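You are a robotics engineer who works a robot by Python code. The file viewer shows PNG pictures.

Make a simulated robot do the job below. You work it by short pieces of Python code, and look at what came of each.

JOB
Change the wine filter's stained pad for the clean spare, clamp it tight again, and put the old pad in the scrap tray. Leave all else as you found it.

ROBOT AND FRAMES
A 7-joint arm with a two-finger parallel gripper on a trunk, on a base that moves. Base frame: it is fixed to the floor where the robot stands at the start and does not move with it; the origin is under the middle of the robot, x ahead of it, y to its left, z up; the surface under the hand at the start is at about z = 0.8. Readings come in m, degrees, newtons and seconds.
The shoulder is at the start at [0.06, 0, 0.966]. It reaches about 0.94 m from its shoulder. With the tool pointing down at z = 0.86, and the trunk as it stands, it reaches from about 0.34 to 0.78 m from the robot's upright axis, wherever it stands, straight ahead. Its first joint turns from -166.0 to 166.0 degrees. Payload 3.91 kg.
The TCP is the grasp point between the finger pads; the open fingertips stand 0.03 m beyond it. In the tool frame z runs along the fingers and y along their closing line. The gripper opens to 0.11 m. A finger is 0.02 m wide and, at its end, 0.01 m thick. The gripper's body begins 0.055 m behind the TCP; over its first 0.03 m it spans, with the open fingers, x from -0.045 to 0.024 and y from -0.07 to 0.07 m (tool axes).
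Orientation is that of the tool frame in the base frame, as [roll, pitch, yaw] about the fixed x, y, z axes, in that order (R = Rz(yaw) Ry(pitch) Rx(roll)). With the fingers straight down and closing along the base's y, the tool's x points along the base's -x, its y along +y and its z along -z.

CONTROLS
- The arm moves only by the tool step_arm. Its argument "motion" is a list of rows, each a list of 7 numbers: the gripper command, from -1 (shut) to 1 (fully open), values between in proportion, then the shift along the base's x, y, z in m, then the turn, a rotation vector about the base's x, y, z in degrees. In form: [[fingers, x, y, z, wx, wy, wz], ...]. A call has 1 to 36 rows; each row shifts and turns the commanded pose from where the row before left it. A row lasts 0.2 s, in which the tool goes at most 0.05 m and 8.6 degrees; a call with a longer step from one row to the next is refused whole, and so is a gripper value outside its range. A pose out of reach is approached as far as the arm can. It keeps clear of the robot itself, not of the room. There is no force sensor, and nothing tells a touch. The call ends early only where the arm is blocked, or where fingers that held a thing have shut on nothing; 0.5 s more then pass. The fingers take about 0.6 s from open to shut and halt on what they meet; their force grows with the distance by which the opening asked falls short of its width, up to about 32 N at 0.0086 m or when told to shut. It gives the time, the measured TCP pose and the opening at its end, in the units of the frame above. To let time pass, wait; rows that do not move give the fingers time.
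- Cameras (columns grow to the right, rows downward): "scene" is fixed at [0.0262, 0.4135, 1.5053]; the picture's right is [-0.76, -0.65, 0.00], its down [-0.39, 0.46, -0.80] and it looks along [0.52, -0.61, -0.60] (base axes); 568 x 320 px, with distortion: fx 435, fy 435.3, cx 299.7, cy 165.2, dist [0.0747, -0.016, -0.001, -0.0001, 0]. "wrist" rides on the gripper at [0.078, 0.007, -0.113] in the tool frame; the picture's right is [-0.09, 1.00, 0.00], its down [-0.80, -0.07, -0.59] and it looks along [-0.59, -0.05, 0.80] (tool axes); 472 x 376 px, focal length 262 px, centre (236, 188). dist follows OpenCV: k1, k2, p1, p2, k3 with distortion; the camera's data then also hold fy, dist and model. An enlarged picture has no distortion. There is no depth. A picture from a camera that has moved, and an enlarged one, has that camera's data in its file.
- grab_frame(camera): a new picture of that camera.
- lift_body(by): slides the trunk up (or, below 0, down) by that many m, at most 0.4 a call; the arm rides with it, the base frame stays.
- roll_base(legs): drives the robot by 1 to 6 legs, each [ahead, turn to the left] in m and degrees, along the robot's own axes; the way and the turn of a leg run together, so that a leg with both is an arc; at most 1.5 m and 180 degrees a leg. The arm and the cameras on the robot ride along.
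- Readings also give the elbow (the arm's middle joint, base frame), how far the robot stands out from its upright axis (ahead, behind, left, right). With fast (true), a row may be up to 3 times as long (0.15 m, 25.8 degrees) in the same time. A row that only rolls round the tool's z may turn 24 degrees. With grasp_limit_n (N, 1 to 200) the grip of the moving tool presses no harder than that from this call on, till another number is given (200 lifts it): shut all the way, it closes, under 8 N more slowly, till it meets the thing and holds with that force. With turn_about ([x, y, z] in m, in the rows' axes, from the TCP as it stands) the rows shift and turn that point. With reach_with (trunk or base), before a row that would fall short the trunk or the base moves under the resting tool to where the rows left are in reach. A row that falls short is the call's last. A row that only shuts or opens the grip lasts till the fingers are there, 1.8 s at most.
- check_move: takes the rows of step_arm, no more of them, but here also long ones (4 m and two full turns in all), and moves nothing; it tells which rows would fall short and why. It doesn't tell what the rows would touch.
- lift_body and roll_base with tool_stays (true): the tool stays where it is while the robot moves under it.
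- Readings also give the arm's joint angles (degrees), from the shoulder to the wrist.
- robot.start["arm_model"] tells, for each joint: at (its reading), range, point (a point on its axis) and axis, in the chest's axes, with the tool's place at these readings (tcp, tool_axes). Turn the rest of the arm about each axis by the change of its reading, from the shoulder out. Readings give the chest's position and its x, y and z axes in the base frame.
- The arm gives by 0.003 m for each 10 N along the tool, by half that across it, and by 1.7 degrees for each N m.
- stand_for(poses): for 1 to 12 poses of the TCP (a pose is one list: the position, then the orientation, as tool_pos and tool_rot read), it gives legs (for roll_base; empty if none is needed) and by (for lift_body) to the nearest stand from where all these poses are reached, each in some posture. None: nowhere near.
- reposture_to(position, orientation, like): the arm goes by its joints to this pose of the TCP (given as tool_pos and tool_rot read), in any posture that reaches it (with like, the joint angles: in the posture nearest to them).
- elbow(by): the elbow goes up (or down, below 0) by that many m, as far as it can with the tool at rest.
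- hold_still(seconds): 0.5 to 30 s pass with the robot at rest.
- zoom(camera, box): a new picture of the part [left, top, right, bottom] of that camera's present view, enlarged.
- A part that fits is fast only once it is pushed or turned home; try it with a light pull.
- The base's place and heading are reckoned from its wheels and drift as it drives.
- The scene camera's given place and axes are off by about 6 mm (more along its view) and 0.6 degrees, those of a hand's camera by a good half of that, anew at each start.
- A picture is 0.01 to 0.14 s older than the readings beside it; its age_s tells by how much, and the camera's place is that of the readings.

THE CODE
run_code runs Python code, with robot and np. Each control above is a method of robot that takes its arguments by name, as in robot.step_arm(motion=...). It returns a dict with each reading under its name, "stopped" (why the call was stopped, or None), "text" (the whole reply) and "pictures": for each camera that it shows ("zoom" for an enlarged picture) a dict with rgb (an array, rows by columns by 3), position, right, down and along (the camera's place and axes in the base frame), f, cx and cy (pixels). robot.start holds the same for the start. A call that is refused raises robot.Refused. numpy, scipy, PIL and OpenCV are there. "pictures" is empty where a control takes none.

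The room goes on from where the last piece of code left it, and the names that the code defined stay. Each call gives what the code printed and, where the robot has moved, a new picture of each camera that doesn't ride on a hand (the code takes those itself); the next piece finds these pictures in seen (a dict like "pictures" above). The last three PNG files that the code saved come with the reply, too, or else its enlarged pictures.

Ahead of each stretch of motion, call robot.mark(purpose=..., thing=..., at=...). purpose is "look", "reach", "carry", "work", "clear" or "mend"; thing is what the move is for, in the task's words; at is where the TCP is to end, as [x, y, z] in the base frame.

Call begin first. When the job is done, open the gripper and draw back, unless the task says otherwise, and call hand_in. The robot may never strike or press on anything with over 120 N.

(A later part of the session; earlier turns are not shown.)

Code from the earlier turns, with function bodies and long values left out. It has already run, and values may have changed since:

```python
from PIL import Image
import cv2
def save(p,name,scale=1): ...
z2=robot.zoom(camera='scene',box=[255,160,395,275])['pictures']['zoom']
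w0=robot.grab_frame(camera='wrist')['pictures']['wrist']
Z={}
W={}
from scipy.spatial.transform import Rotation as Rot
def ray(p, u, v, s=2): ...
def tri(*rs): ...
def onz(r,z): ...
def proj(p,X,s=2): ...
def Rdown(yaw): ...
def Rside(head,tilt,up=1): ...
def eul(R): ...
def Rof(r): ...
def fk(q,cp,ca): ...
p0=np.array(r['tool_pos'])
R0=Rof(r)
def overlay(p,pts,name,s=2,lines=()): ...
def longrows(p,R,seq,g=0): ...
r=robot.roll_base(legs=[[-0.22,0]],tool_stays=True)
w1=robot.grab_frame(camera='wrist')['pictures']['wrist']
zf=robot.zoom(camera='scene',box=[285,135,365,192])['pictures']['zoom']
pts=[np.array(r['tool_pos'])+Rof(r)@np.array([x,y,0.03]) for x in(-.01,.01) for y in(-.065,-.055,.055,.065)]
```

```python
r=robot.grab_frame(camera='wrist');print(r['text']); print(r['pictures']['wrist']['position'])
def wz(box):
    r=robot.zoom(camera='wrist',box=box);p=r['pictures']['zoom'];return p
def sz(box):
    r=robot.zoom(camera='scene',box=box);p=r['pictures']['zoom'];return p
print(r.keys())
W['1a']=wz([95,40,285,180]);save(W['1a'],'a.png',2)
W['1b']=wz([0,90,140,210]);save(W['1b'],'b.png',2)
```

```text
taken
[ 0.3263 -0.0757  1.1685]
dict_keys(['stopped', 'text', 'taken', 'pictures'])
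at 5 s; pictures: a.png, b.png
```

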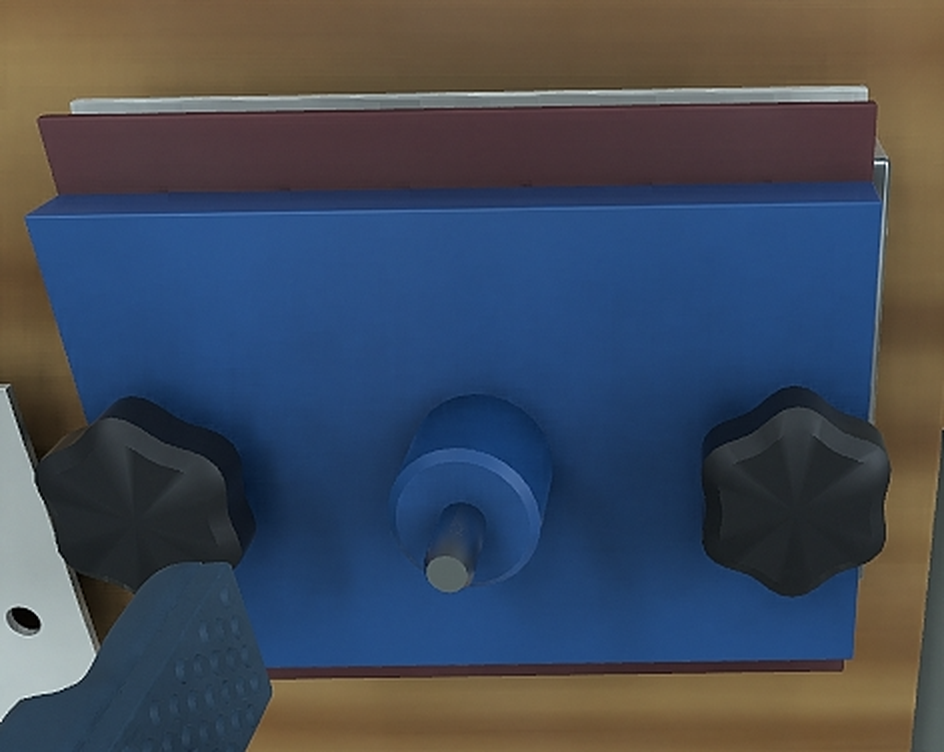

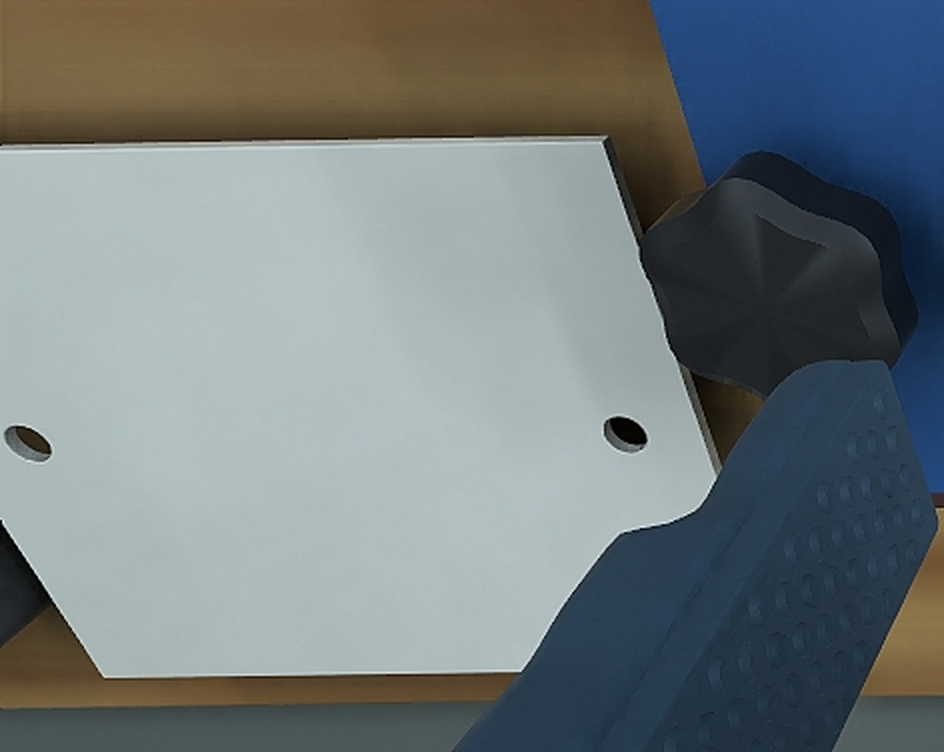

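```python
from scipy.spatial.transform import Slerp
CAMt=np.array([0.078,0.007,-0.113])
def camR(p): return np.column_stack([p['right'],p['down'],p['along']])
Rtc=R0.T@camR(w0); CAMt=R0.T@(w0['position']-p0)
def tool_from_cam(p):
    R=Rot.from_matrix(camR(p)@Rtc.T).as_matrix(); return p['position']-R@CAMt,R
class C: pass
C.p,C.R=tool_from_cam(w1); C.w=0.11; C.R=Rdown(0.1)
print(C.p,CAMt)
LOG=[]
def plan(seq,v=0.04,wmax=8.3):
    # seq: list of dict(p,R,w,n,v)
    p,R,w=C.p.copy(),C.R.copy(),C.w; rows=[];states=[]
    for s in seq:
        P=np.array(s.get('p',p),float); Wd=s.get('w',w)
        rv=np.array(s['rv'],float) if 'rv' in s else Rot.from_matrix(s.get('R',R)@R.T).as_rotvec(degrees=True)
        n=max(s.get('n',1),int(np.ceil(np.linalg.norm(P-p)/s.get('v',v)-1e-9)),int(np.ceil(np.linalg.norm(rv)/s.get('wmax',wmax)-1e-9)))
        for i in range(n):
            wi=Wd if s.get('now') else w+(Wd-w)*(i+1)/n
            rows.append([float(np.clip(wi/0.055-1,-1,1)),*map(float,(P-p)/n),*map(float,rv/n)])
            states.append((p+(P-p)*(i+1)/n,Rot.from_rotvec(rv*(i+1)/n,degrees=True).as_matrix()@R,wi))
        p,R,w=states[-1]
    return rows,states
def go(seq,quiet=False,**kw):
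    rows,states=plan(seq)
    for i in range(0,len(rows),36):
        r=robot.step_arm(motion=rows[i:i+36],**kw)
        C.p,C.R,C.w=states[min(i+36,len(rows))-1]; C.r=r
        LOG.append((C.p.copy(),C.R.copy(),r['tool_pos'],r['tool_rot']))
        if r['stopped']: print('STOPPED',r['text']);break
    if not quiet: show(r)
    return r
def show(r):
    print('t',r['clock'],'cmd',C.p,'err mm',np.round((np.array(r['tool_pos'])-C.p)*1e3,1),'rot err',np.round(Rot.from_matrix(Rof(r)@C.R.T).as_rotvec(degrees=True),2),'w',r['gripper_width'],'q',r['joint angles'])
def camerr():
    p=robot.grab_frame(camera='wrist')['pictures']['wrist'];P,R=tool_from_cam(p)
    print('cam-derived',P,'err mm',np.round((P-C.p)*1e3,1),np.round(Rot.from_matrix(R@C.R.T).as_rotvec(degrees=True),2));return p
robot.mark(purpose='reach',thing='left clamp knob',at=[0.438,-0.068,0.975])
r=go([dict(p=[0.438,-0.068,0.975],R=Rdown(-124),w=0.068)]);print(r['text'])
w2=camerr();save(w2,'a.png',2)
Z['2']=sz([265,160,385,260]);save(Z['2'],'b.png',2)
```

```text
[ 0.4043 -0.0829  1.0559] [ 0.078   0.0074 -0.1126]
t 8.5 cmd [ 0.438 -0.068  0.975] err mm [ 0.7  1.6 -2.4] rot err [-0.08  0.06 -0.1 ] w 0.0682 q [-8.1, 38.2, -24.4, 73.0, 15.5, 71.9, 107.5]
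clock: 8.5
tool_pos: [0.4387, -0.0664, 0.9726]
tool_rot: [180.0, 0.1, 55.9]
gripper_width: 0.0682
joint angles: [-8.1, 38.2, -24.4, 73.0, 15.5, 71.9, 107.5]
elbow: [0.105, 0.0182, 1.2424]
joints allow a turn about the tool's z of: [80.0, -310.0]
trunk travel left (down, up): [-0.411, 0.199]
robot x, y, heading: [-0.218, 0.0009, -0.2]
stands out: [0.728, 0.25, 0.258, 0.258]
chest position: [-0.2173, -0.0001, 0.975]
chest axes: [[1.0, -0.0002, 0.0], [0.0002, 1.0, -0.0001], [0.0, 0.0001, 1.0]]
cam-derived [ 0.4372 -0.0668  0.9731] err mm [-0.8  1.2 -1.9] [-0.05  0.01  0.05]
at 9 s; pictures: scene, a.png, b.png
```

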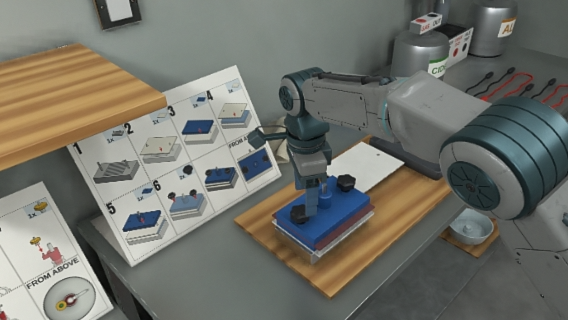

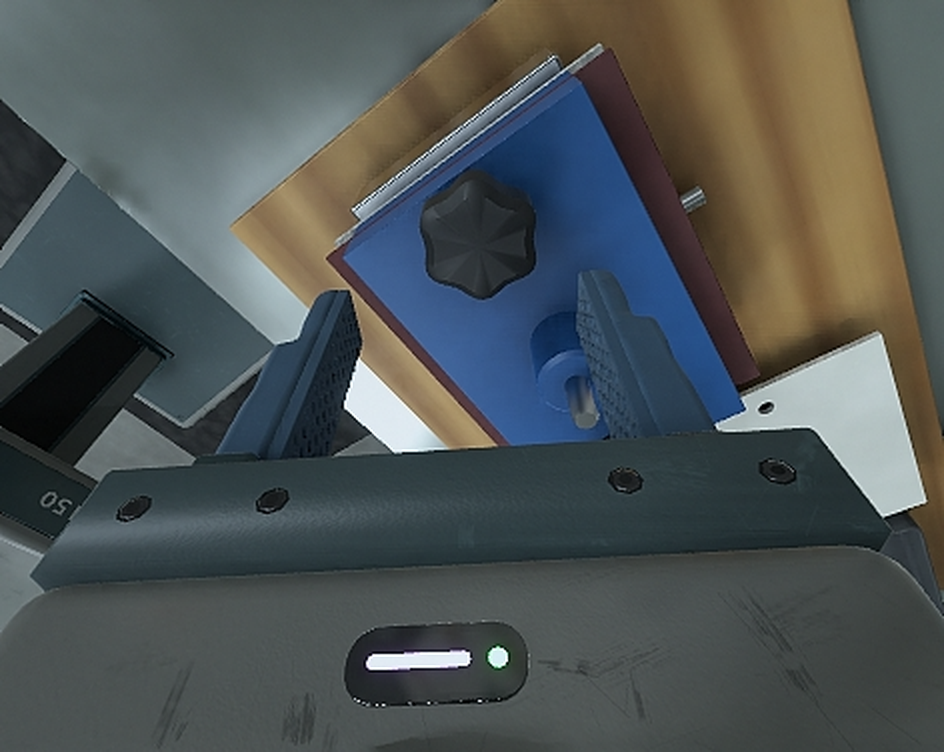

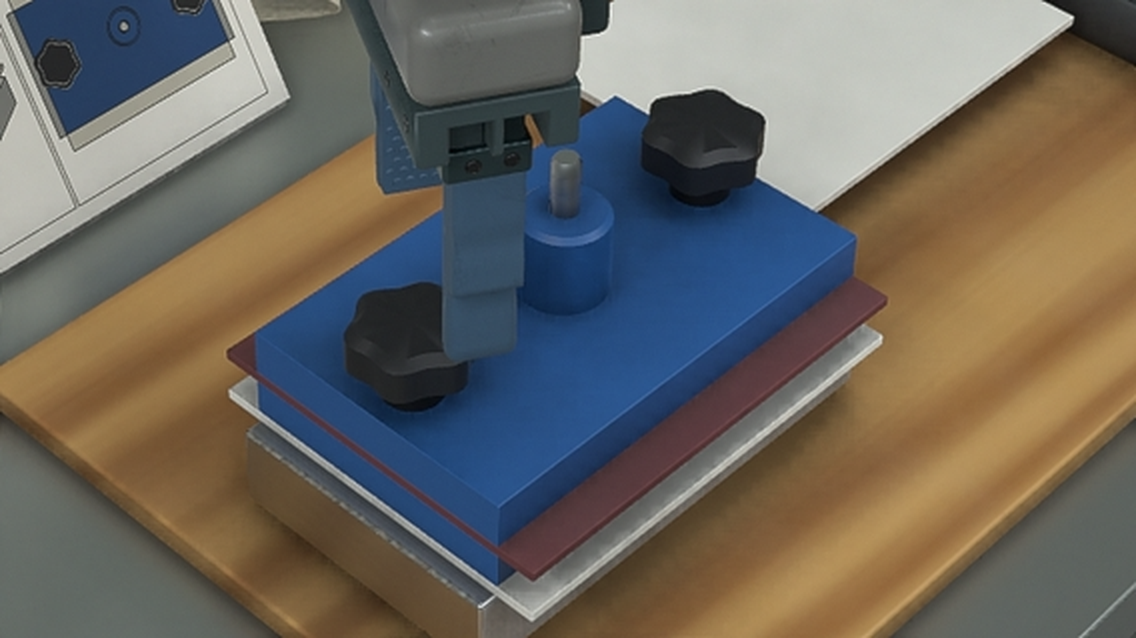

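```python
print(r['pictures'].keys())
if 'wrist' in r['pictures']: print(tool_from_cam(r['pictures']['wrist'])[0])
q=robot.check_move(motion=[[0,0,0,0,0,0,0]]);print(q.keys(),q['text'])
for n,b in zip('abc',[[150,10,320,160],[260,130,472,270],[200,75,280,160]]):
    W['2'+n]=wz(b);save(W['2'+n],n+'.png',2);print(tool_from_cam(W['2'+n])[0])
```

```text
dict_keys([])
dict_keys(['stopped', 'text', 'every row is in reach', 'pictures']) every row is in reach
[ 0.4372 -0.0668  0.9731]
[ 0.4372 -0.0668  0.9731]
[ 0.4372 -0.0668  0.9731]
at 9 s; pictures: scene, a.png, b.png, c.png
```

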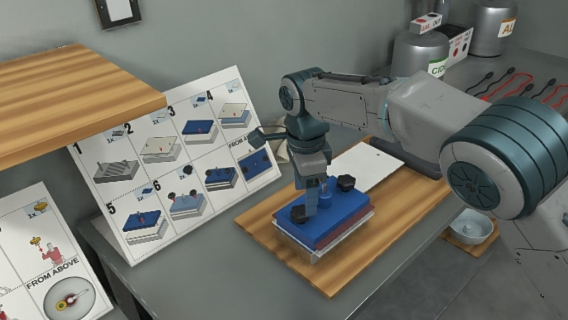

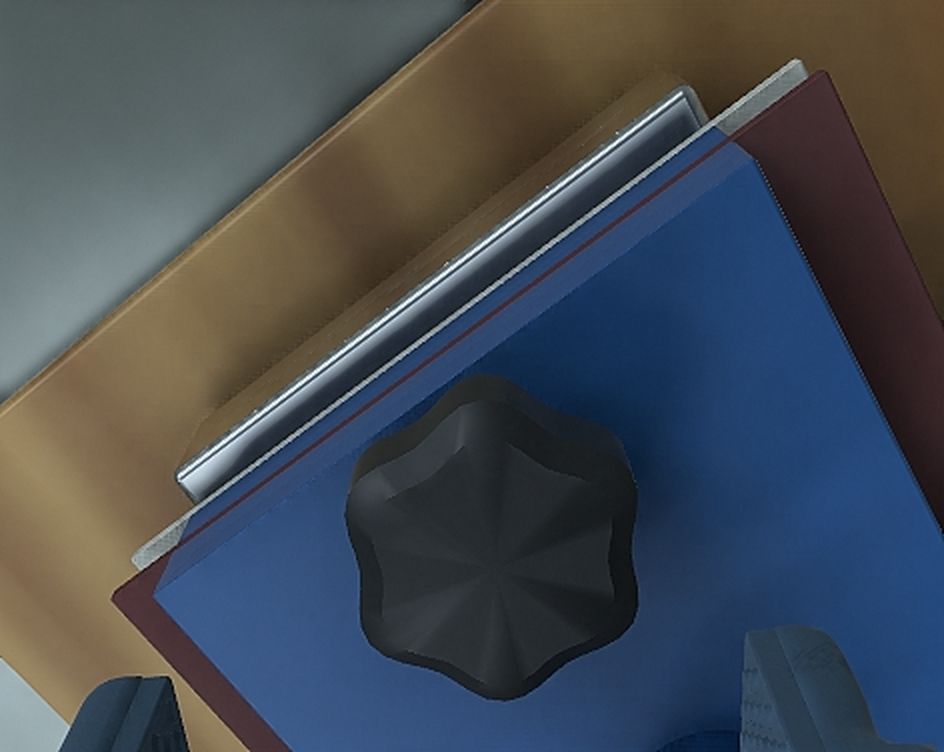

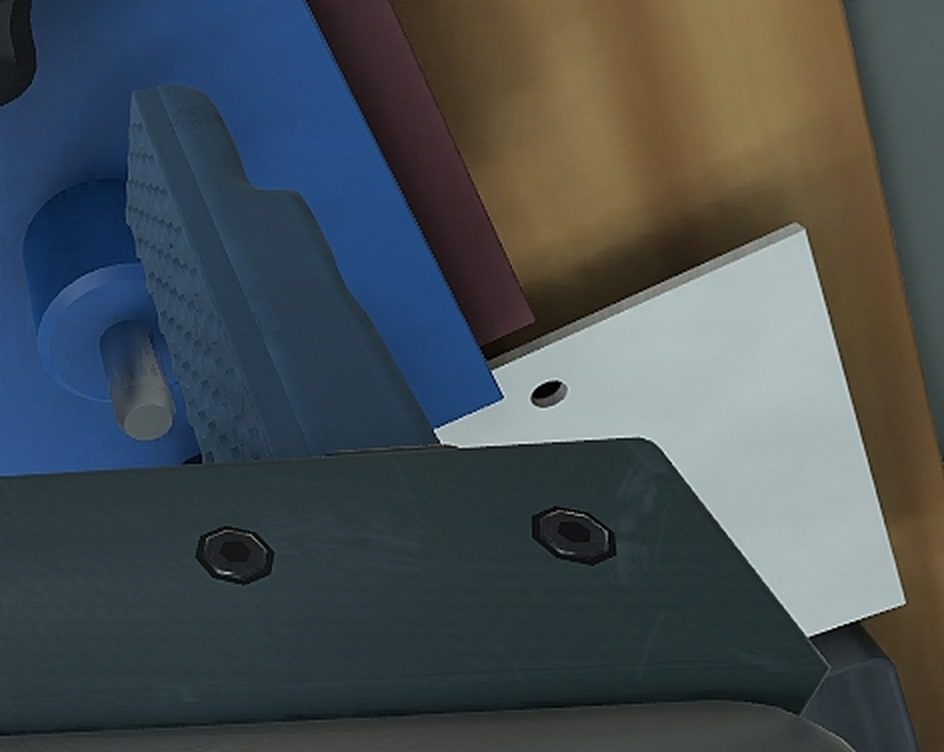

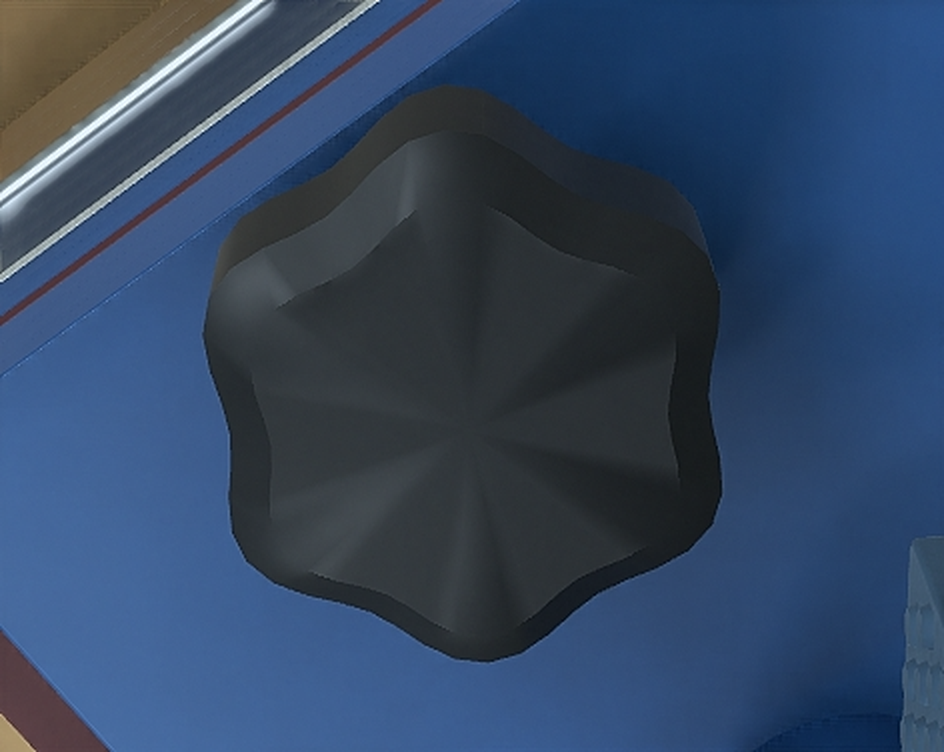

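```python
from scipy.optimize import least_squares
P0=dict(fx=.437,fy=-.137,fa=-4.,zt=.885,L=.18,Wp=.104,Wd=.134,zr=.867,zw=.848,zk=.917,zs=.946,S=.14,sx=.49,sy=-.36,sa=-4.,sz=.835,zb=.81,bx=.6,by=-.03,bW=.3,ba=-4.,Lb=.19,Wb=.104,zbt=.845,fw=.0095,ft=.0295,zm=.864)
def rz(a): return Rot.from_euler('z',a,degrees=True).as_matrix()
def Fp(m,x,y,z): return rz(m['fa'])@np.array([x,y,0])+[m['fx'],m['fy'],z]
def Sp(m,x,y,dz=0): return rz(m['sa'])@np.array([x,y,0])+[m['sx'],m['sy'],m['sz']+dz]
def pt(m,n):
    if callable(n): return n(m)
    k=n.split('_')
    if len(k)>1: sx={'n':-.5,'f':.5,'c':0}[k[1][0]]; sy={'L':.5,'R':-.5}[k[1][1]]
    k=k[0]
    if k=='top': return Fp(m,sx*m['Wp'],sy*m['L'],m['zt'])
    if k=='topb': return Fp(m,sx*m['Wp'],sy*m['L'],m['zr'])
    if k=='midb': return Fp(m,sx*m['Wp'],sy*m['L'],m['zw'])
    if k=='mid': return Fp(m,sx*m['Wp'],sy*m['L'],m['zm'])
    if k=='red': return Fp(m,sx*m['Wd'],sy*m['L'],m['zr'])
    if k=='wh': return Fp(m,sx*m['Wd'],sy*m['L'],m['zw'])
    if k=='knob': return Fp(m,0,sy*m['S'],m['zk'])
    if k=='spig': return Fp(m,0,0,m['zs'])
    if k=='sp': return Sp(m,sx*m['Wd'],sy*m['L'])
    if k=='sh': return Sp(m,0,sy*m['S'])
    if k=='bt': return Fp(m,sx*m['Wb'],sy*m['Lb'],m['zbt'])
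    if k=='bb': return Fp(m,sx*m['Wb'],sy*m['Lb'],m['zb'])
    if k=='board': return np.array([m['bx'],m['by'],m['zb']])+rz(m['ba'])@np.array([(sx-.5)*m['bW'],0,0])
def fing(P,R,w,sx,sy): return lambda m:P+R@np.array([sx*m['fw'],sy*w/2,m['ft']])
OBS=[]
def add(view,pic,d,sig=1.5):
    for n,uv in (d.items() if isinstance(d,dict) else d): OBS.append((view,pic,n,np.array(uv,float),sig))
add('S',Z['a'],dict(top_nL=(499,443),top_nR=(857,172),top_fL=(256,268),top_fR=(615,32),red_nL=(534,510),red_nR=(887,234),red_fL=(227,289),wh_nL=(532,551),wh_nR=(883,273),wh_fL=(229,328),spig=(566,93),topb_nL=(499,485),topb_nR=(854,212),midb_nL=(499,523)))
add('S',Z['a'],dict(knob_cL=(412,258),knob_cR=(704,57),bt_nL=(482,541),bb_nL=(482,608),bt_fL=(247,368),bb_fL=(249,436)),3)
add('S',Z['b'],dict(sp_fR=(540,106),sp_nR=(924,298),sp_fL=(144,356),sh_cR=(688,223)),2)
add('S',z2,dict(board_fL=(59,329)),3); add('S',Z['e'],dict(board_nL=(187,555)),2)
add('1',W['1a'],dict(top_nL=(881,203),top_nR=(25,216),top_fL=(853,658),red_nL=(876,104),red_nR=(37,118),red_fL=(843,670),wh_nL=(868,91),wh_nR=(70,103),spig=(447,573),topb_nR=(58,194),topb_nL=(871,181)))
add('1',W['1a'],dict(knob_cL=(793,510)),3)
add('1',W['1b'],dict(sp_fR=(104,677),sp_nL=(603,141),sh_cR=(28,443),sh_cL=(625,434),knob_cR=(764,311)),2)
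add('1',w1,dict(board_fL=(554,398)),1.5)
add('2',W['2a'],dict(top_fL=(755,160),top_nL=(154,596),red_fL=(827,73),red_nL=(111,599),wh_fL=(801,62),wh_nL=(131,559),knob_cL=(497,570)))
add('2',W['2a'],dict(bt_fL=(687,89),bt_nL=(176,476)),3)
add('2',W['2b'],dict(top_fR=(503,398),red_fR=(535,321),sp_fL=(805,229),sp_fR=(905,602),sh_cL=(549,393),spig=(147,422)))
add('2',w2,dict(board_nL=(232,229)),1.5)
P1,R1=tool_from_cam(w1);P2,R2=tool_from_cam(w2)
add('1',W['1a'],[(fing(P1,R1,.11,1,-1),(232,563)),(fing(P1,R1,.11,-1,-1),(273,690))],4)
add('1',w1,[(fing(P1,R1,.11,1,1),(650,266)),(fing(P1,R1,.11,-1,1),(644,322))],2)
add('2',W['2a'],[(fing(P2,R2,.068,1,-1),(169,676)),(fing(P2,R2,.068,1,1),(747,630))],4)
add('2',w2,[(fing(P2,R2,.068,-1,-1),(363,343)),(fing(P2,R2,.068,-1,1),(576,327))],2)
add('S',zf,[(fing(P1,R1,.11,-1,-1),(725,230)),(fing(P1,R1,.11,1,-1),(818,274))],5)
add('S',Z['2'],[(fing(P2,R2,.068,1,1),(384,195))],4)
def corr(pic,d):
    q=dict(pic);Rc=camR(pic);R=Rc@Rot.from_rotvec(d[3:6]).as_matrix()
    q['position']=pic['position']+Rc@d[:3];q['right'],q['down'],q['along']=R.T;return q
def solve(verbose=True):
    global M,DS,DW,DV
    views=sorted({o[0] for o in OBS}-{'S'});keys=list(P0);nk=len(keys)
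    def un(x): return dict(zip(keys,x[:nk])),x[nk:nk+6],x[nk+6:nk+12],{v:x[nk+12+6*i:nk+18+6*i] for i,v in enumerate(views)}
    def res(x):
        m,ds,dw,dv=un(x);out=[]
        for v,pic,n,uv,s in OBS:
            q=corr(pic,ds if v=='S' else dw+dv[v]);out+=list((proj(q,pt(m,n))-uv)/s)
        out+=list(ds/[.006,.006,.009,.01,.01,.01])+list(dw/[.003,.003,.004,.006,.006,.006])
        for v in views: out+=list(dv[v]/[.0005,.0005,.0005,.001,.001,.001])
        out+=[(m['fw']-.0095)/.0005,(m['ft']-.0295)/.0007]+[(m[k]-P0[k])/(10 if abs(P0[k])>2 else .1) for k in keys]
        return np.array(out)
    x0=np.r_[[P0[k] for k in keys],np.zeros(12+6*len(views))]
    s=least_squares(res,x0,loss='soft_l1',f_scale=2,x_scale='jac');M,DS,DW,DV=un(s.x)
    sd=np.sqrt(np.diag(np.linalg.inv(s.jac.T@s.jac)))
    print({k:(round(float(M[k]),4),round(float(e),4)) for k,e in zip(keys,sd)});print('DS',DS,'DW',DW,sd[nk+6:nk+12],DV)
    f=s.fun[:2*len(OBS)].reshape(-1,2);print('rms',np.sqrt((f**2).mean()))
    for o,e in zip(OBS,f):
        if np.abs(e).max()>2: print(o[0],o[2] if isinstance(o[2],str) else 'fn',o[3],e*o[4])
solve()
```

```text
{'fx': (0.4418, 0.0003), 'fy': (-0.1332, 0.0003), 'fa': (-3.974, 0.1931), 'zt': (0.8875, 0.001), 'L': (0.1754, 0.0006), 'Wp': (0.1092, 0.0004), 'Wd': (0.1391, 0.0005), 'zr': (0.8694, 0.001), 'zw': (0.8515, 0.0011), 'zk': (0.9168, 0.001), 'zs': (0.9414, 0.0009), 'S': (0.1399, 0.0006), 'sx': (0.4966, 0.001), 'sy': (-0.3574, 0.0013), 'sa': (-3.9748, 0.212), 'sz': (0.8351, 0.0015), 'zb': (0.8131, 0.0017), 'bx': (0.6171, 0.0016), 'by': (-0.0251, 0.0012), 'bW': (0.295, 0.0023), 'ba': (-3.757, 0.3109), 'Lb': (0.1877, 0.001), 'Wb': (0.1075, 0.0008), 'zbt': (0.8474, 0.0015), 'fw': (0.0095, 0.0002), 'ft': (0.0296, 0.0007), 'zm': (0.864, 0.1)}
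DS [-0.0005 -0.0001 -0.0053  0.003  -0.0136 -0.0025] DW [ 0.0008 -0.0003 -0.002   0.0009  0.0054 -0.0026] [0.0005 0.0006 0.0009 0.0019 0.0022 0.0028] {'1': array([-0.0002, -0.0002,  0.0004,  0.0003,  0.0001,  0.0001]), '2': array([ 0.0002,  0.0002, -0.0004, -0.0003, -0.    , -0.0001])}
rms 0.7116005784398618
S bb_nL [482. 608.] [-1.4606  7.7773]
S board_nL [187. 555.] [-0.1385 -7.0834]
2 fn [747. 630.] [-12.6142  -0.379 ]
at 9 s; pictures: none, as the robot has not moved
```

```python
def wc(pic,v=None): return corr(pic,DW+(DV[v] if v else 0))
def sc(pic): return corr(pic,DS)
KL=pt(M,'knob_cL');KR=pt(M,'knob_cR');print(KL,KR)
def lobes(pic,uvs,K,z):
    X=np.array([onz(ray(pic,*uv),z)[:2] for uv in uvs]);d=X-K[:2]
    print('r',np.linalg.norm(d,axis=1),'ang mod 60',(np.degrees(np.arctan2(d[:,1],d[:,0]))+30)%60-30,'mean',X.mean(0))
lobes(wc(W['2c'],'2'),[(452,130),(707,262),(713,522),(480,661),(243,560),(213,290)],KL,0.914)
lobes(wc(W['1b'],'1'),[(735,179),(868,238),(645,240),(680,360)],KR,0.914)
def knob_outline(K,a,z,r0=.0208,r1=.0017):
    t=np.radians(np.arange(0,361,5));rr=r0+r1*np.cos(6*(t-np.radians(a)))
    X=np.c_[K[0]+rr*np.cos(t),K[1]+rr*np.sin(t),np.full(len(t),z)];return list(zip(X[:-1],X[1:]))
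overlay(wc(W['2c'],'2'),[KL],'a.png',lines=knob_outline(KL,-6,0.914))
overlay(wc(W['1b'],'1'),[KR],'b.png',lines=knob_outline(KR,-17,0.914))
overlay(sc(Z['a']),[KR,KL],'c.png',lines=knob_outline(KR,-17,0.914)+knob_outline(KL,-6,0.914)+knob_outline(KL,-6,0.901))
```

```text
[ 0.4467 -0.0634  0.9168] [ 0.437  -0.203   0.9168]
r [0.022  0.0215 0.0216 0.0215 0.0221 0.0221] ang mod 60 [-4.7214 -4.135  -3.1527 -6.1428 -5.3008 -6.0715] mean [ 0.4467 -0.0631]
r [0.0216 0.0222 0.0211 0.0214] ang mod 60 [-4.2081 -3.6176 -6.9076 -4.2248] mean [ 0.4283 -0.2067]
at 9 s; pictures: a.png, b.png, c.png
```

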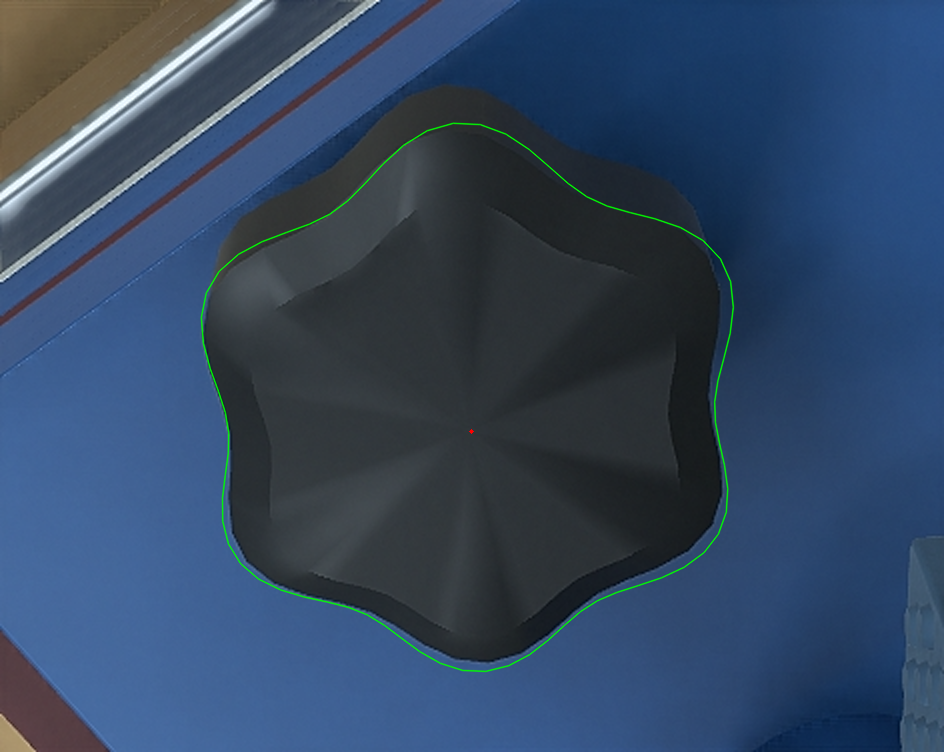

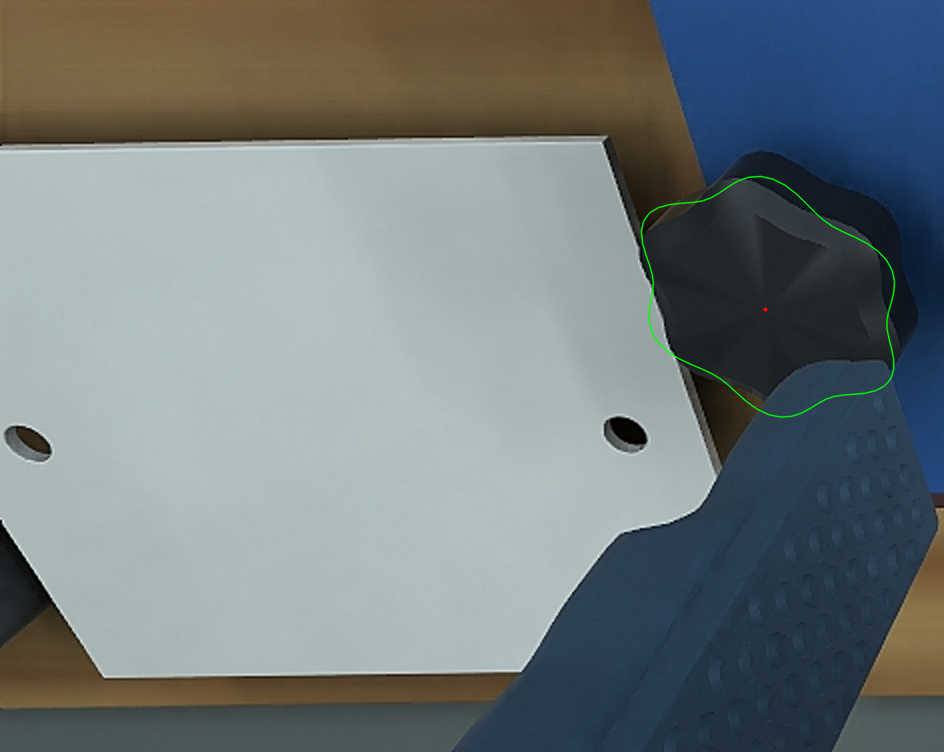

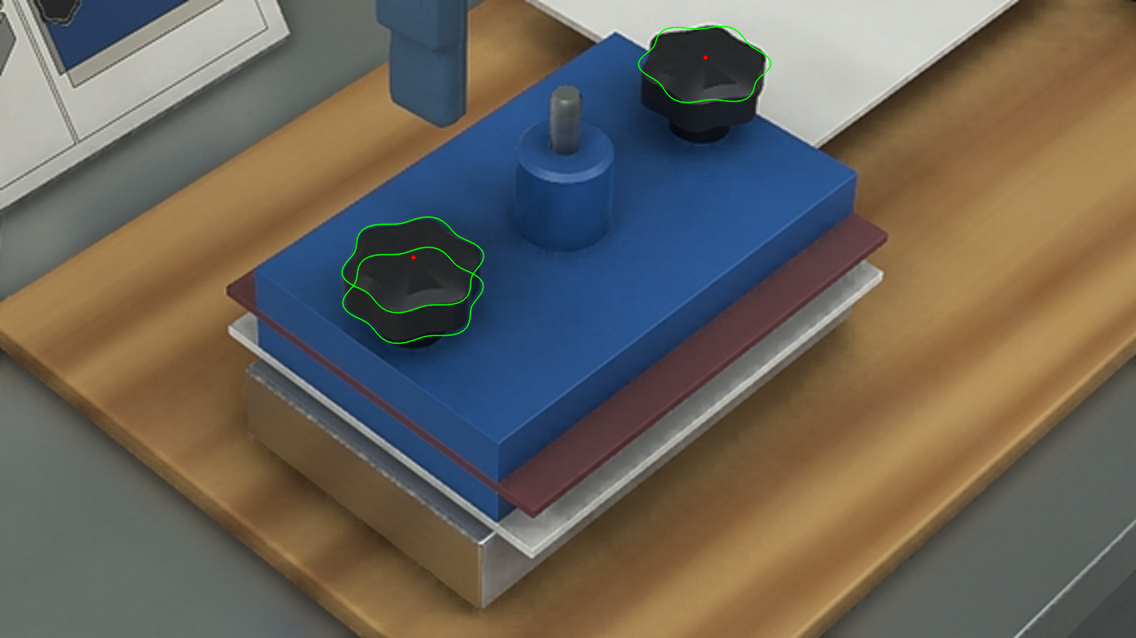

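```python
C.p=C.p+np.array([0,0.0013,-0.0021])
BOX=[272,168,380,262]
robot.mark(purpose='reach',thing='left clamp knob',at=[KL[0],KL[1],0.927])
go([dict(p=[KL[0],KL[1],0.955],w=0.06),dict(p=[KL[0],KL[1],0.927],w=0.056,n=2),dict(w=0,now=True)])
w3=camerr(); Z['3']=sz(BOX);save(Z['3'],'a.png',2); W['3']=wz([170,100,300,220])
robot.mark(purpose='work',thing='left clamp knob (unscrew)',at=[KL[0],KL[1],0.927])
go([dict(rv=[0,0,20],wmax=10),dict(rv=[0,0,260],wmax=22)])
w4=camerr(); Z['4']=sz(BOX);save(Z['4'],'b.png',2); W['4']=wz([170,100,300,220])
def side(ps,name,s=1):
    im=np.hstack([np.asarray(p['rgb']).astype(np.uint8) for p in ps]);Image.fromarray(cv2.resize(im,None,fx=s,fy=s,interpolation=cv2.INTER_CUBIC)).save(name)
side([W['3'],W['4']],'c.png',1.3)
```

```text
t 10.5 cmd [ 0.4467 -0.0634  0.927 ] err mm [ 0.7 -0.3  1.4] rot err [-0.03  0.14 -0.1 ] w 0.0406 q [-7.9, 41.7, -23.6, 74.5, 16.7, 67.2, 107.3]
cam-derived [ 0.4457 -0.0639  0.9278] err mm [-0.9 -0.5  0.8] [-0.04  0.11  0.02]
t 13.7 cmd [ 0.4467 -0.0634  0.927 ] err mm [-0.3 -0.5  1.7] rot err [0.13 0.05 0.1 ] w 0.0406 q [27.0, 44.4, 36.5, 74.5, -26.3, 69.5, -145.4]
cam-derived [ 0.4465 -0.0633  0.928 ] err mm [-0.2  0.1  1. ] [ 0.09 -0.01  0.19]
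at 14 s; pictures: scene, a.png, b.png, c.png
```

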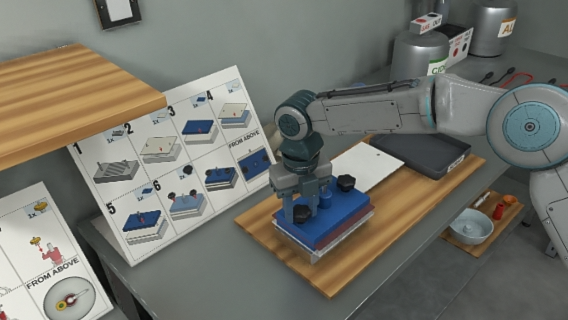

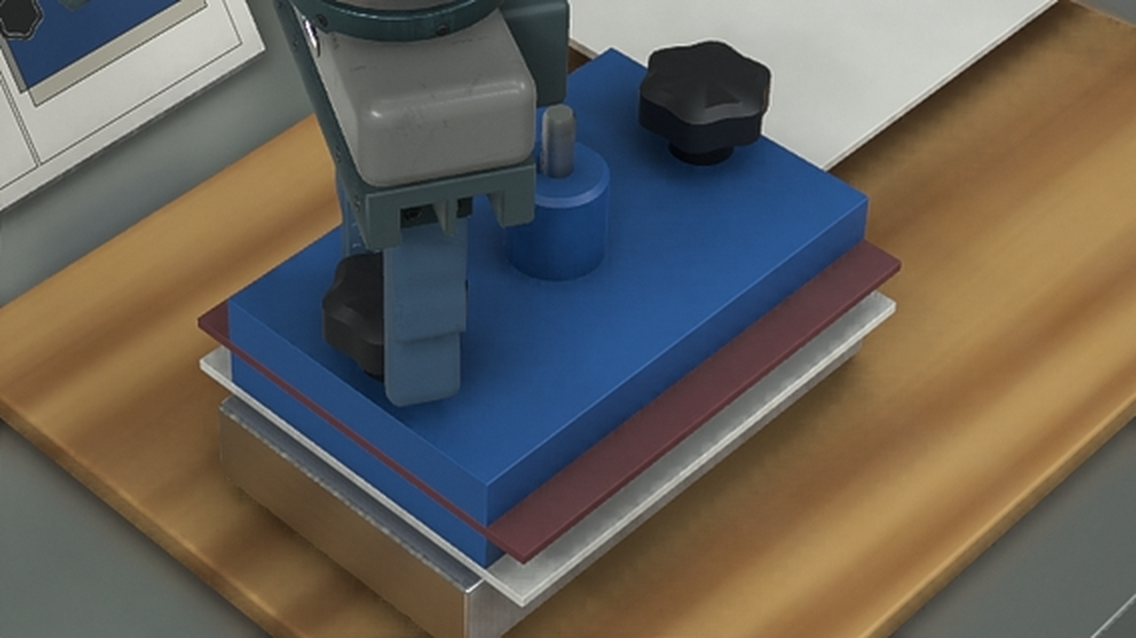

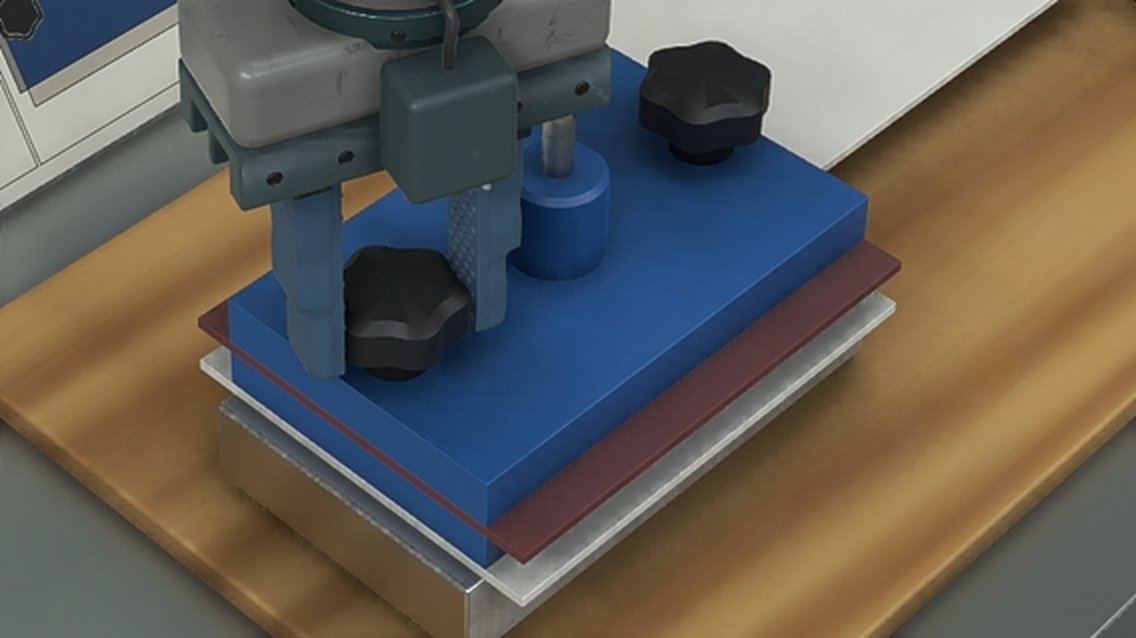

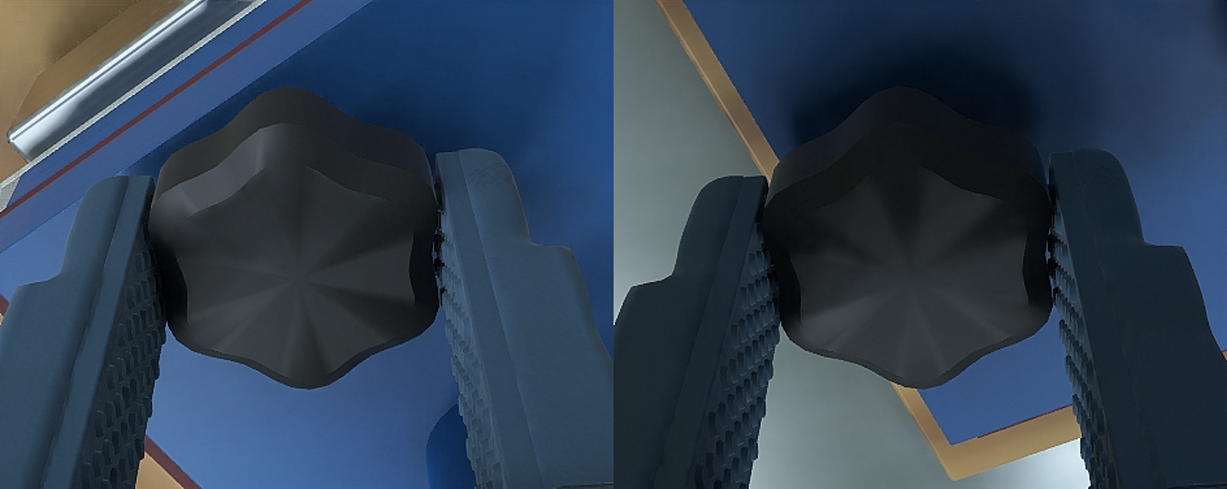

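```python
def circ(K,r,z,n=48):
    t=np.linspace(0,2*np.pi,n+1);X=np.c_[K[0]+r*np.cos(t),K[1]+r*np.sin(t),np.full(len(t),z)];return list(zip(X[:-1],X[1:]))
def crop(pic,X,half,s=6,gam=0.6,lines=(),pts=()):
    u=proj(pic,X,1);x0=int(u[0]-half);y0=int(u[1]-half)
    rgb=np.pad(np.asarray(pic['rgb']),((300,300),(300,300),(0,0)))
    im=rgb[y0+300:y0+300+2*half,x0+300:x0+300+2*half].astype(float)
    im=(255*(im/255)**gam).astype(np.uint8);im=cv2.resize(im,None,fx=s,fy=s,interpolation=cv2.INTER_CUBIC)
    q=dict(pic);q['cx']=pic['cx']-x0;q['cy']=pic['cy']-y0
    for a,b in lines:
        cv2.line(im,tuple(int(round(k*16)) for k in proj(q,a,s)),tuple(int(round(k*16)) for k in proj(q,b,s)),(0,255,0),1,cv2.LINE_AA,4)
    for a in pts: cv2.circle(im,tuple(int(round(k)) for k in proj(q,a,s)),2,(255,0,0),-1)
    return im
def hs(ims,name): Image.fromarray(np.hstack(ims)).save(name)
ko=lambda K,a,z:knob_outline(K,a,z,.0205,.0014)
hs([crop(sc(Z['3']),KL-[0,0,.012],48,lines=ko(KL,-4,.901)+circ(KL,.011,.8875),pts=[KL]),crop(sc(Z['4']),KL-[0,0,.012],48,lines=ko(KL,276,.901)+circ(KL,.011,.8875),pts=[KL])],'a.png')
print(C.r['text'])
z=sz([160,175,255,228]);save(z,'b.png',2)
```

```text
clock: 13.7
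tool_pos: [0.4464, -0.0639, 0.9287]
tool_rot: [-179.9, 0.1, -23.9]
gripper_width: 0.0406
joint angles: [27.0, 44.4, 36.5, 74.5, -26.3, 69.5, -145.4]
elbow: [0.1117, -0.1122, 1.2135]
joints allow a turn about the tool's z of: [360.0, -40.0]
trunk travel left (down, up): [-0.411, 0.199]
robot x, y, heading: [-0.2181, 0.0009, -0.2]
stands out: [0.758, 0.25, 0.258, 0.258]
chest position: [-0.2175, 0.0001, 0.975]
chest axes: [[1.0, -0.0002, 0.0002], [0.0002, 1.0, -0.0004], [-0.0002, 0.0004, 1.0]]
at 14 s; pictures: a.png, b.png
```

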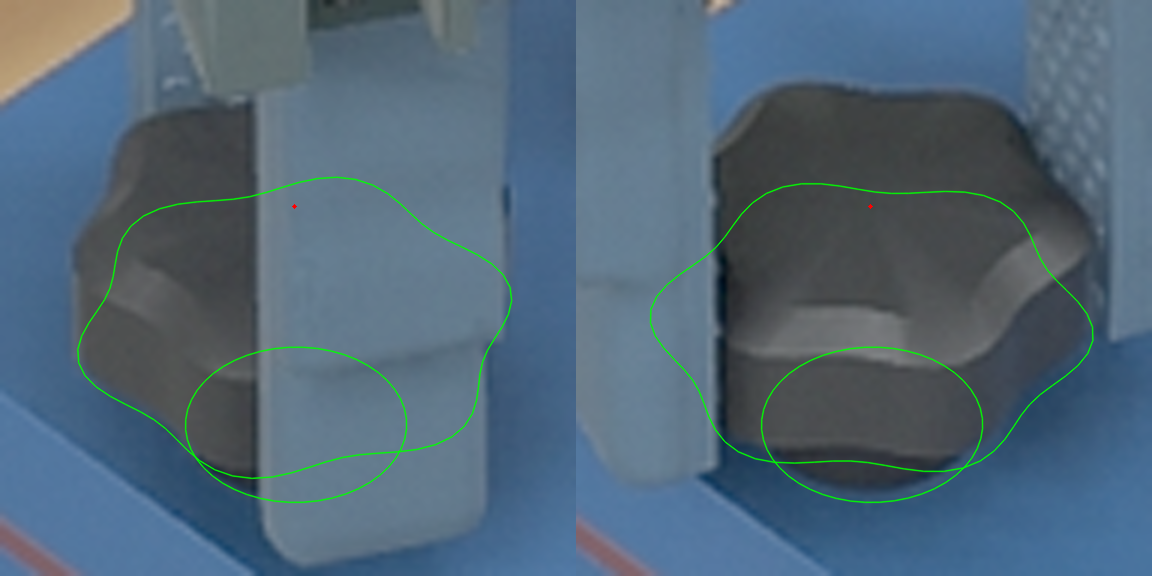

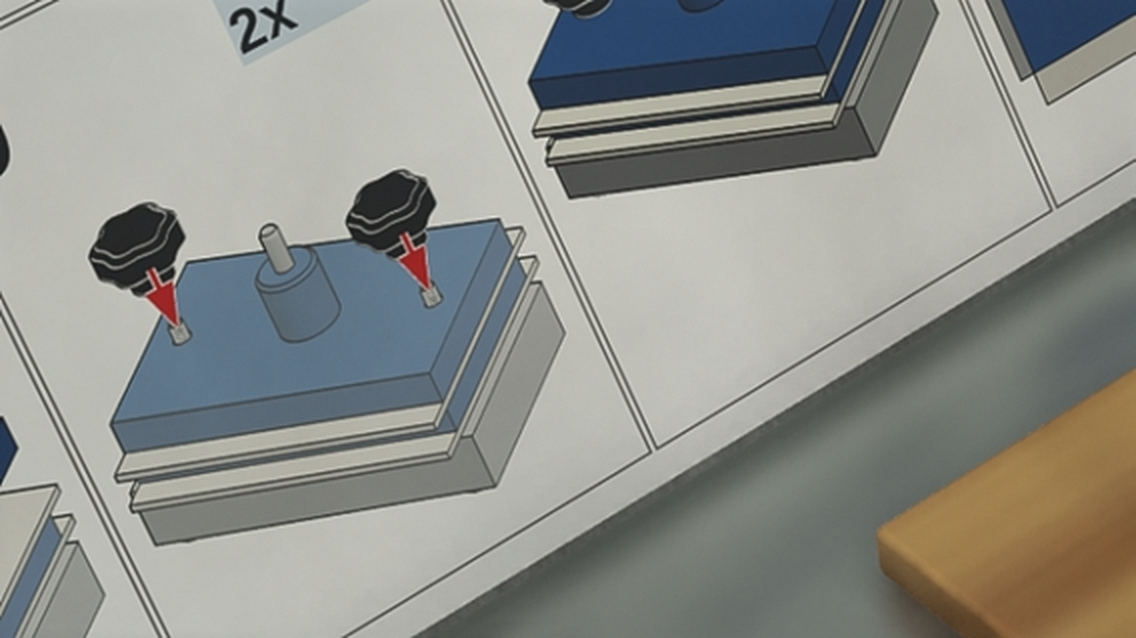

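```python
robot.mark(purpose='work',thing='left clamp knob (unscrew)',at=[KL[0],KL[1],0.931])
try:
    go([dict(w=0.056,now=True),dict(rv=[0,0,-300],wmax=23.5),dict(w=0,now=True),dict(rv=[0,0,320],p=C.p+[0,0,0.004],wmax=23)])
except robot.Refused as e: print(e)
w5=camerr(); Z['5']=sz(BOX);save(Z['5'],'b.png',2); W['5']=wz([170,100,300,220])
hs([crop(sc(Z['4']),KL-[0,0,.012],48,lines=ko(KL,276,.901),pts=[KL]),crop(sc(Z['5']),KL-[0,0,.012],48,lines=ko(KL,176,.901),pts=[KL])],'a.png')
side([W['4'],W['5']],'c.png',1.3)
```

```text
t 20.8 cmd [ 0.4467 -0.0634  0.931 ] err mm [ 0.1 -0.9 -2.4] rot err [-0.1   0.01  0.2 ] w 0.0406 q [29.2, 45.7, 41.0, 74.6, -29.9, 70.5, -163.3]
cam-derived [ 0.4469 -0.0623  0.9293] err mm [ 0.2  1.1 -1.7] [-0.    0.1   0.27]
at 21 s; pictures: scene, b.png, a.png, c.png
```

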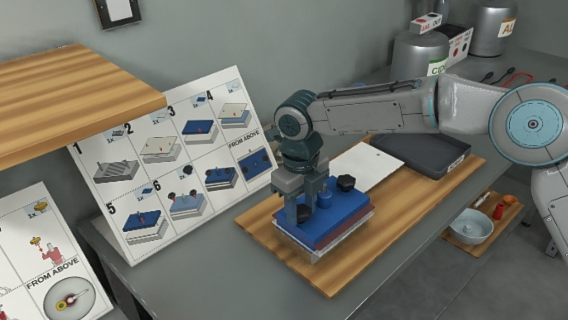

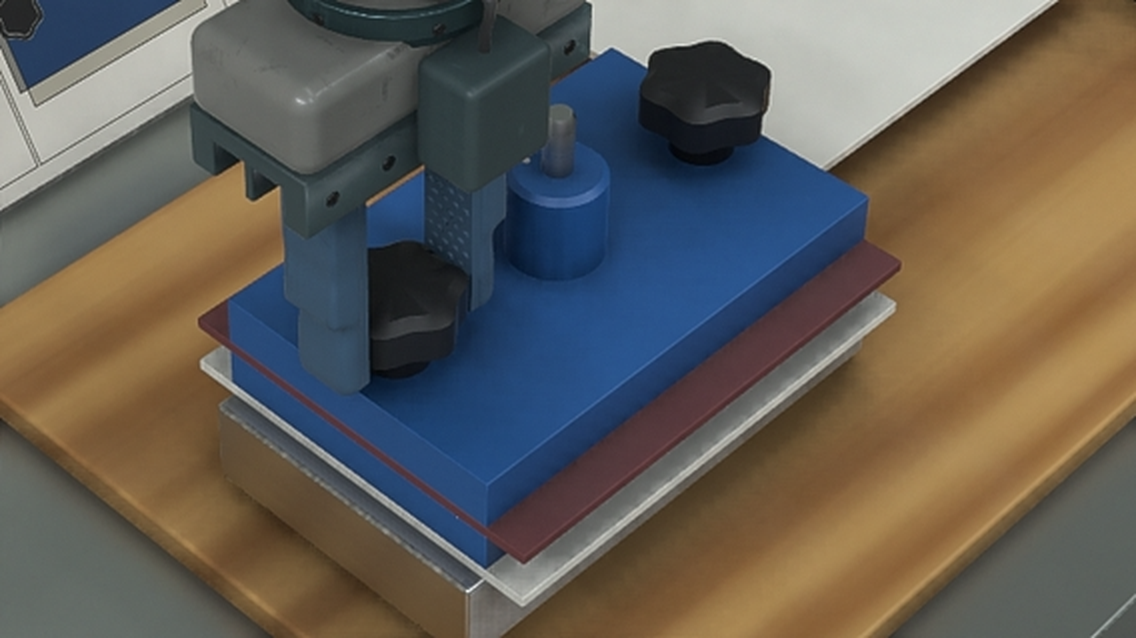

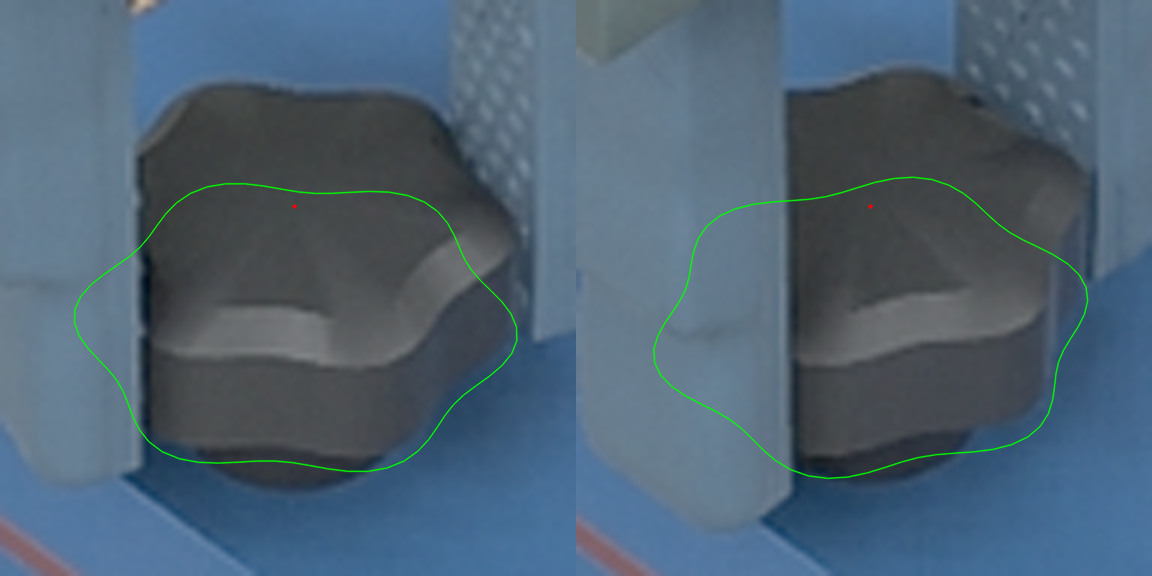

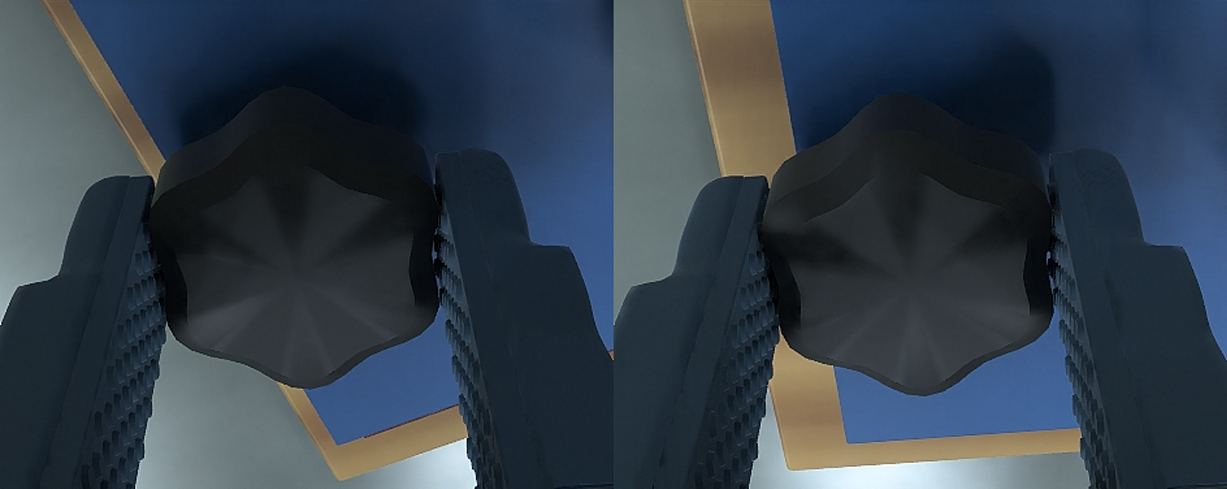

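```python
def zerr():
    p=robot.grab_frame(camera='wrist')['pictures']['wrist'];P,R=tool_from_cam(p)
    return ((P+np.array(C.r['tool_pos']))/2-C.p)*1e3
def unscrew_stroke(K,turned,back=360,fwd=360):
    z0=0.9275+turned/360*0.00125
    r=go([dict(w=0.056,now=True),dict(rv=[0,0,-back],p=[K[0],K[1],z0],wmax=23.5),dict(w=0,now=True),dict(rv=[0,0,fwd],p=[K[0],K[1],z0+fwd/360*0.00125+0.003],wmax=23)])
    return turned+fwd,r
tL=600;ims=[]
robot.mark(purpose='work',thing='left clamp knob (unscrew)',at=[KL[0],KL[1],0.935])
for i in range(2):
    tL,r=unscrew_stroke(KL,tL);e=zerr();print(tL,e)
    z=sz(BOX);ims.append(crop(sc(z),KL-[0,0,.012],48,lines=ko(KL,176,.9019+tL/360*.00125),pts=[KL]))
    if r['stopped'] or e[2]>-1.4: break
hs(ims,'a.png')
```

```text
t 28.9 cmd [ 0.4467 -0.0634  0.9338] err mm [ 1.   0.6 -1.6] rot err [-0.08  0.31  0.1 ] w 0.0406 q [29.1, 45.6, 41.0, 74.0, -29.6, 71.2, -163.4]
960 [ 0.5198  0.6238 -2.0079]
t 37.0 cmd [ 0.4467 -0.0634  0.9351] err mm [ 0.5  0.7 -1.4] rot err [0.01 0.1  0.2 ] w 0.0406 q [29.3, 45.3, 41.2, 74.3, -29.6, 71.0, -163.3]
1320 [ 0.7452  0.3738 -1.712 ]
at 37 s; pictures: scene, a.png
```

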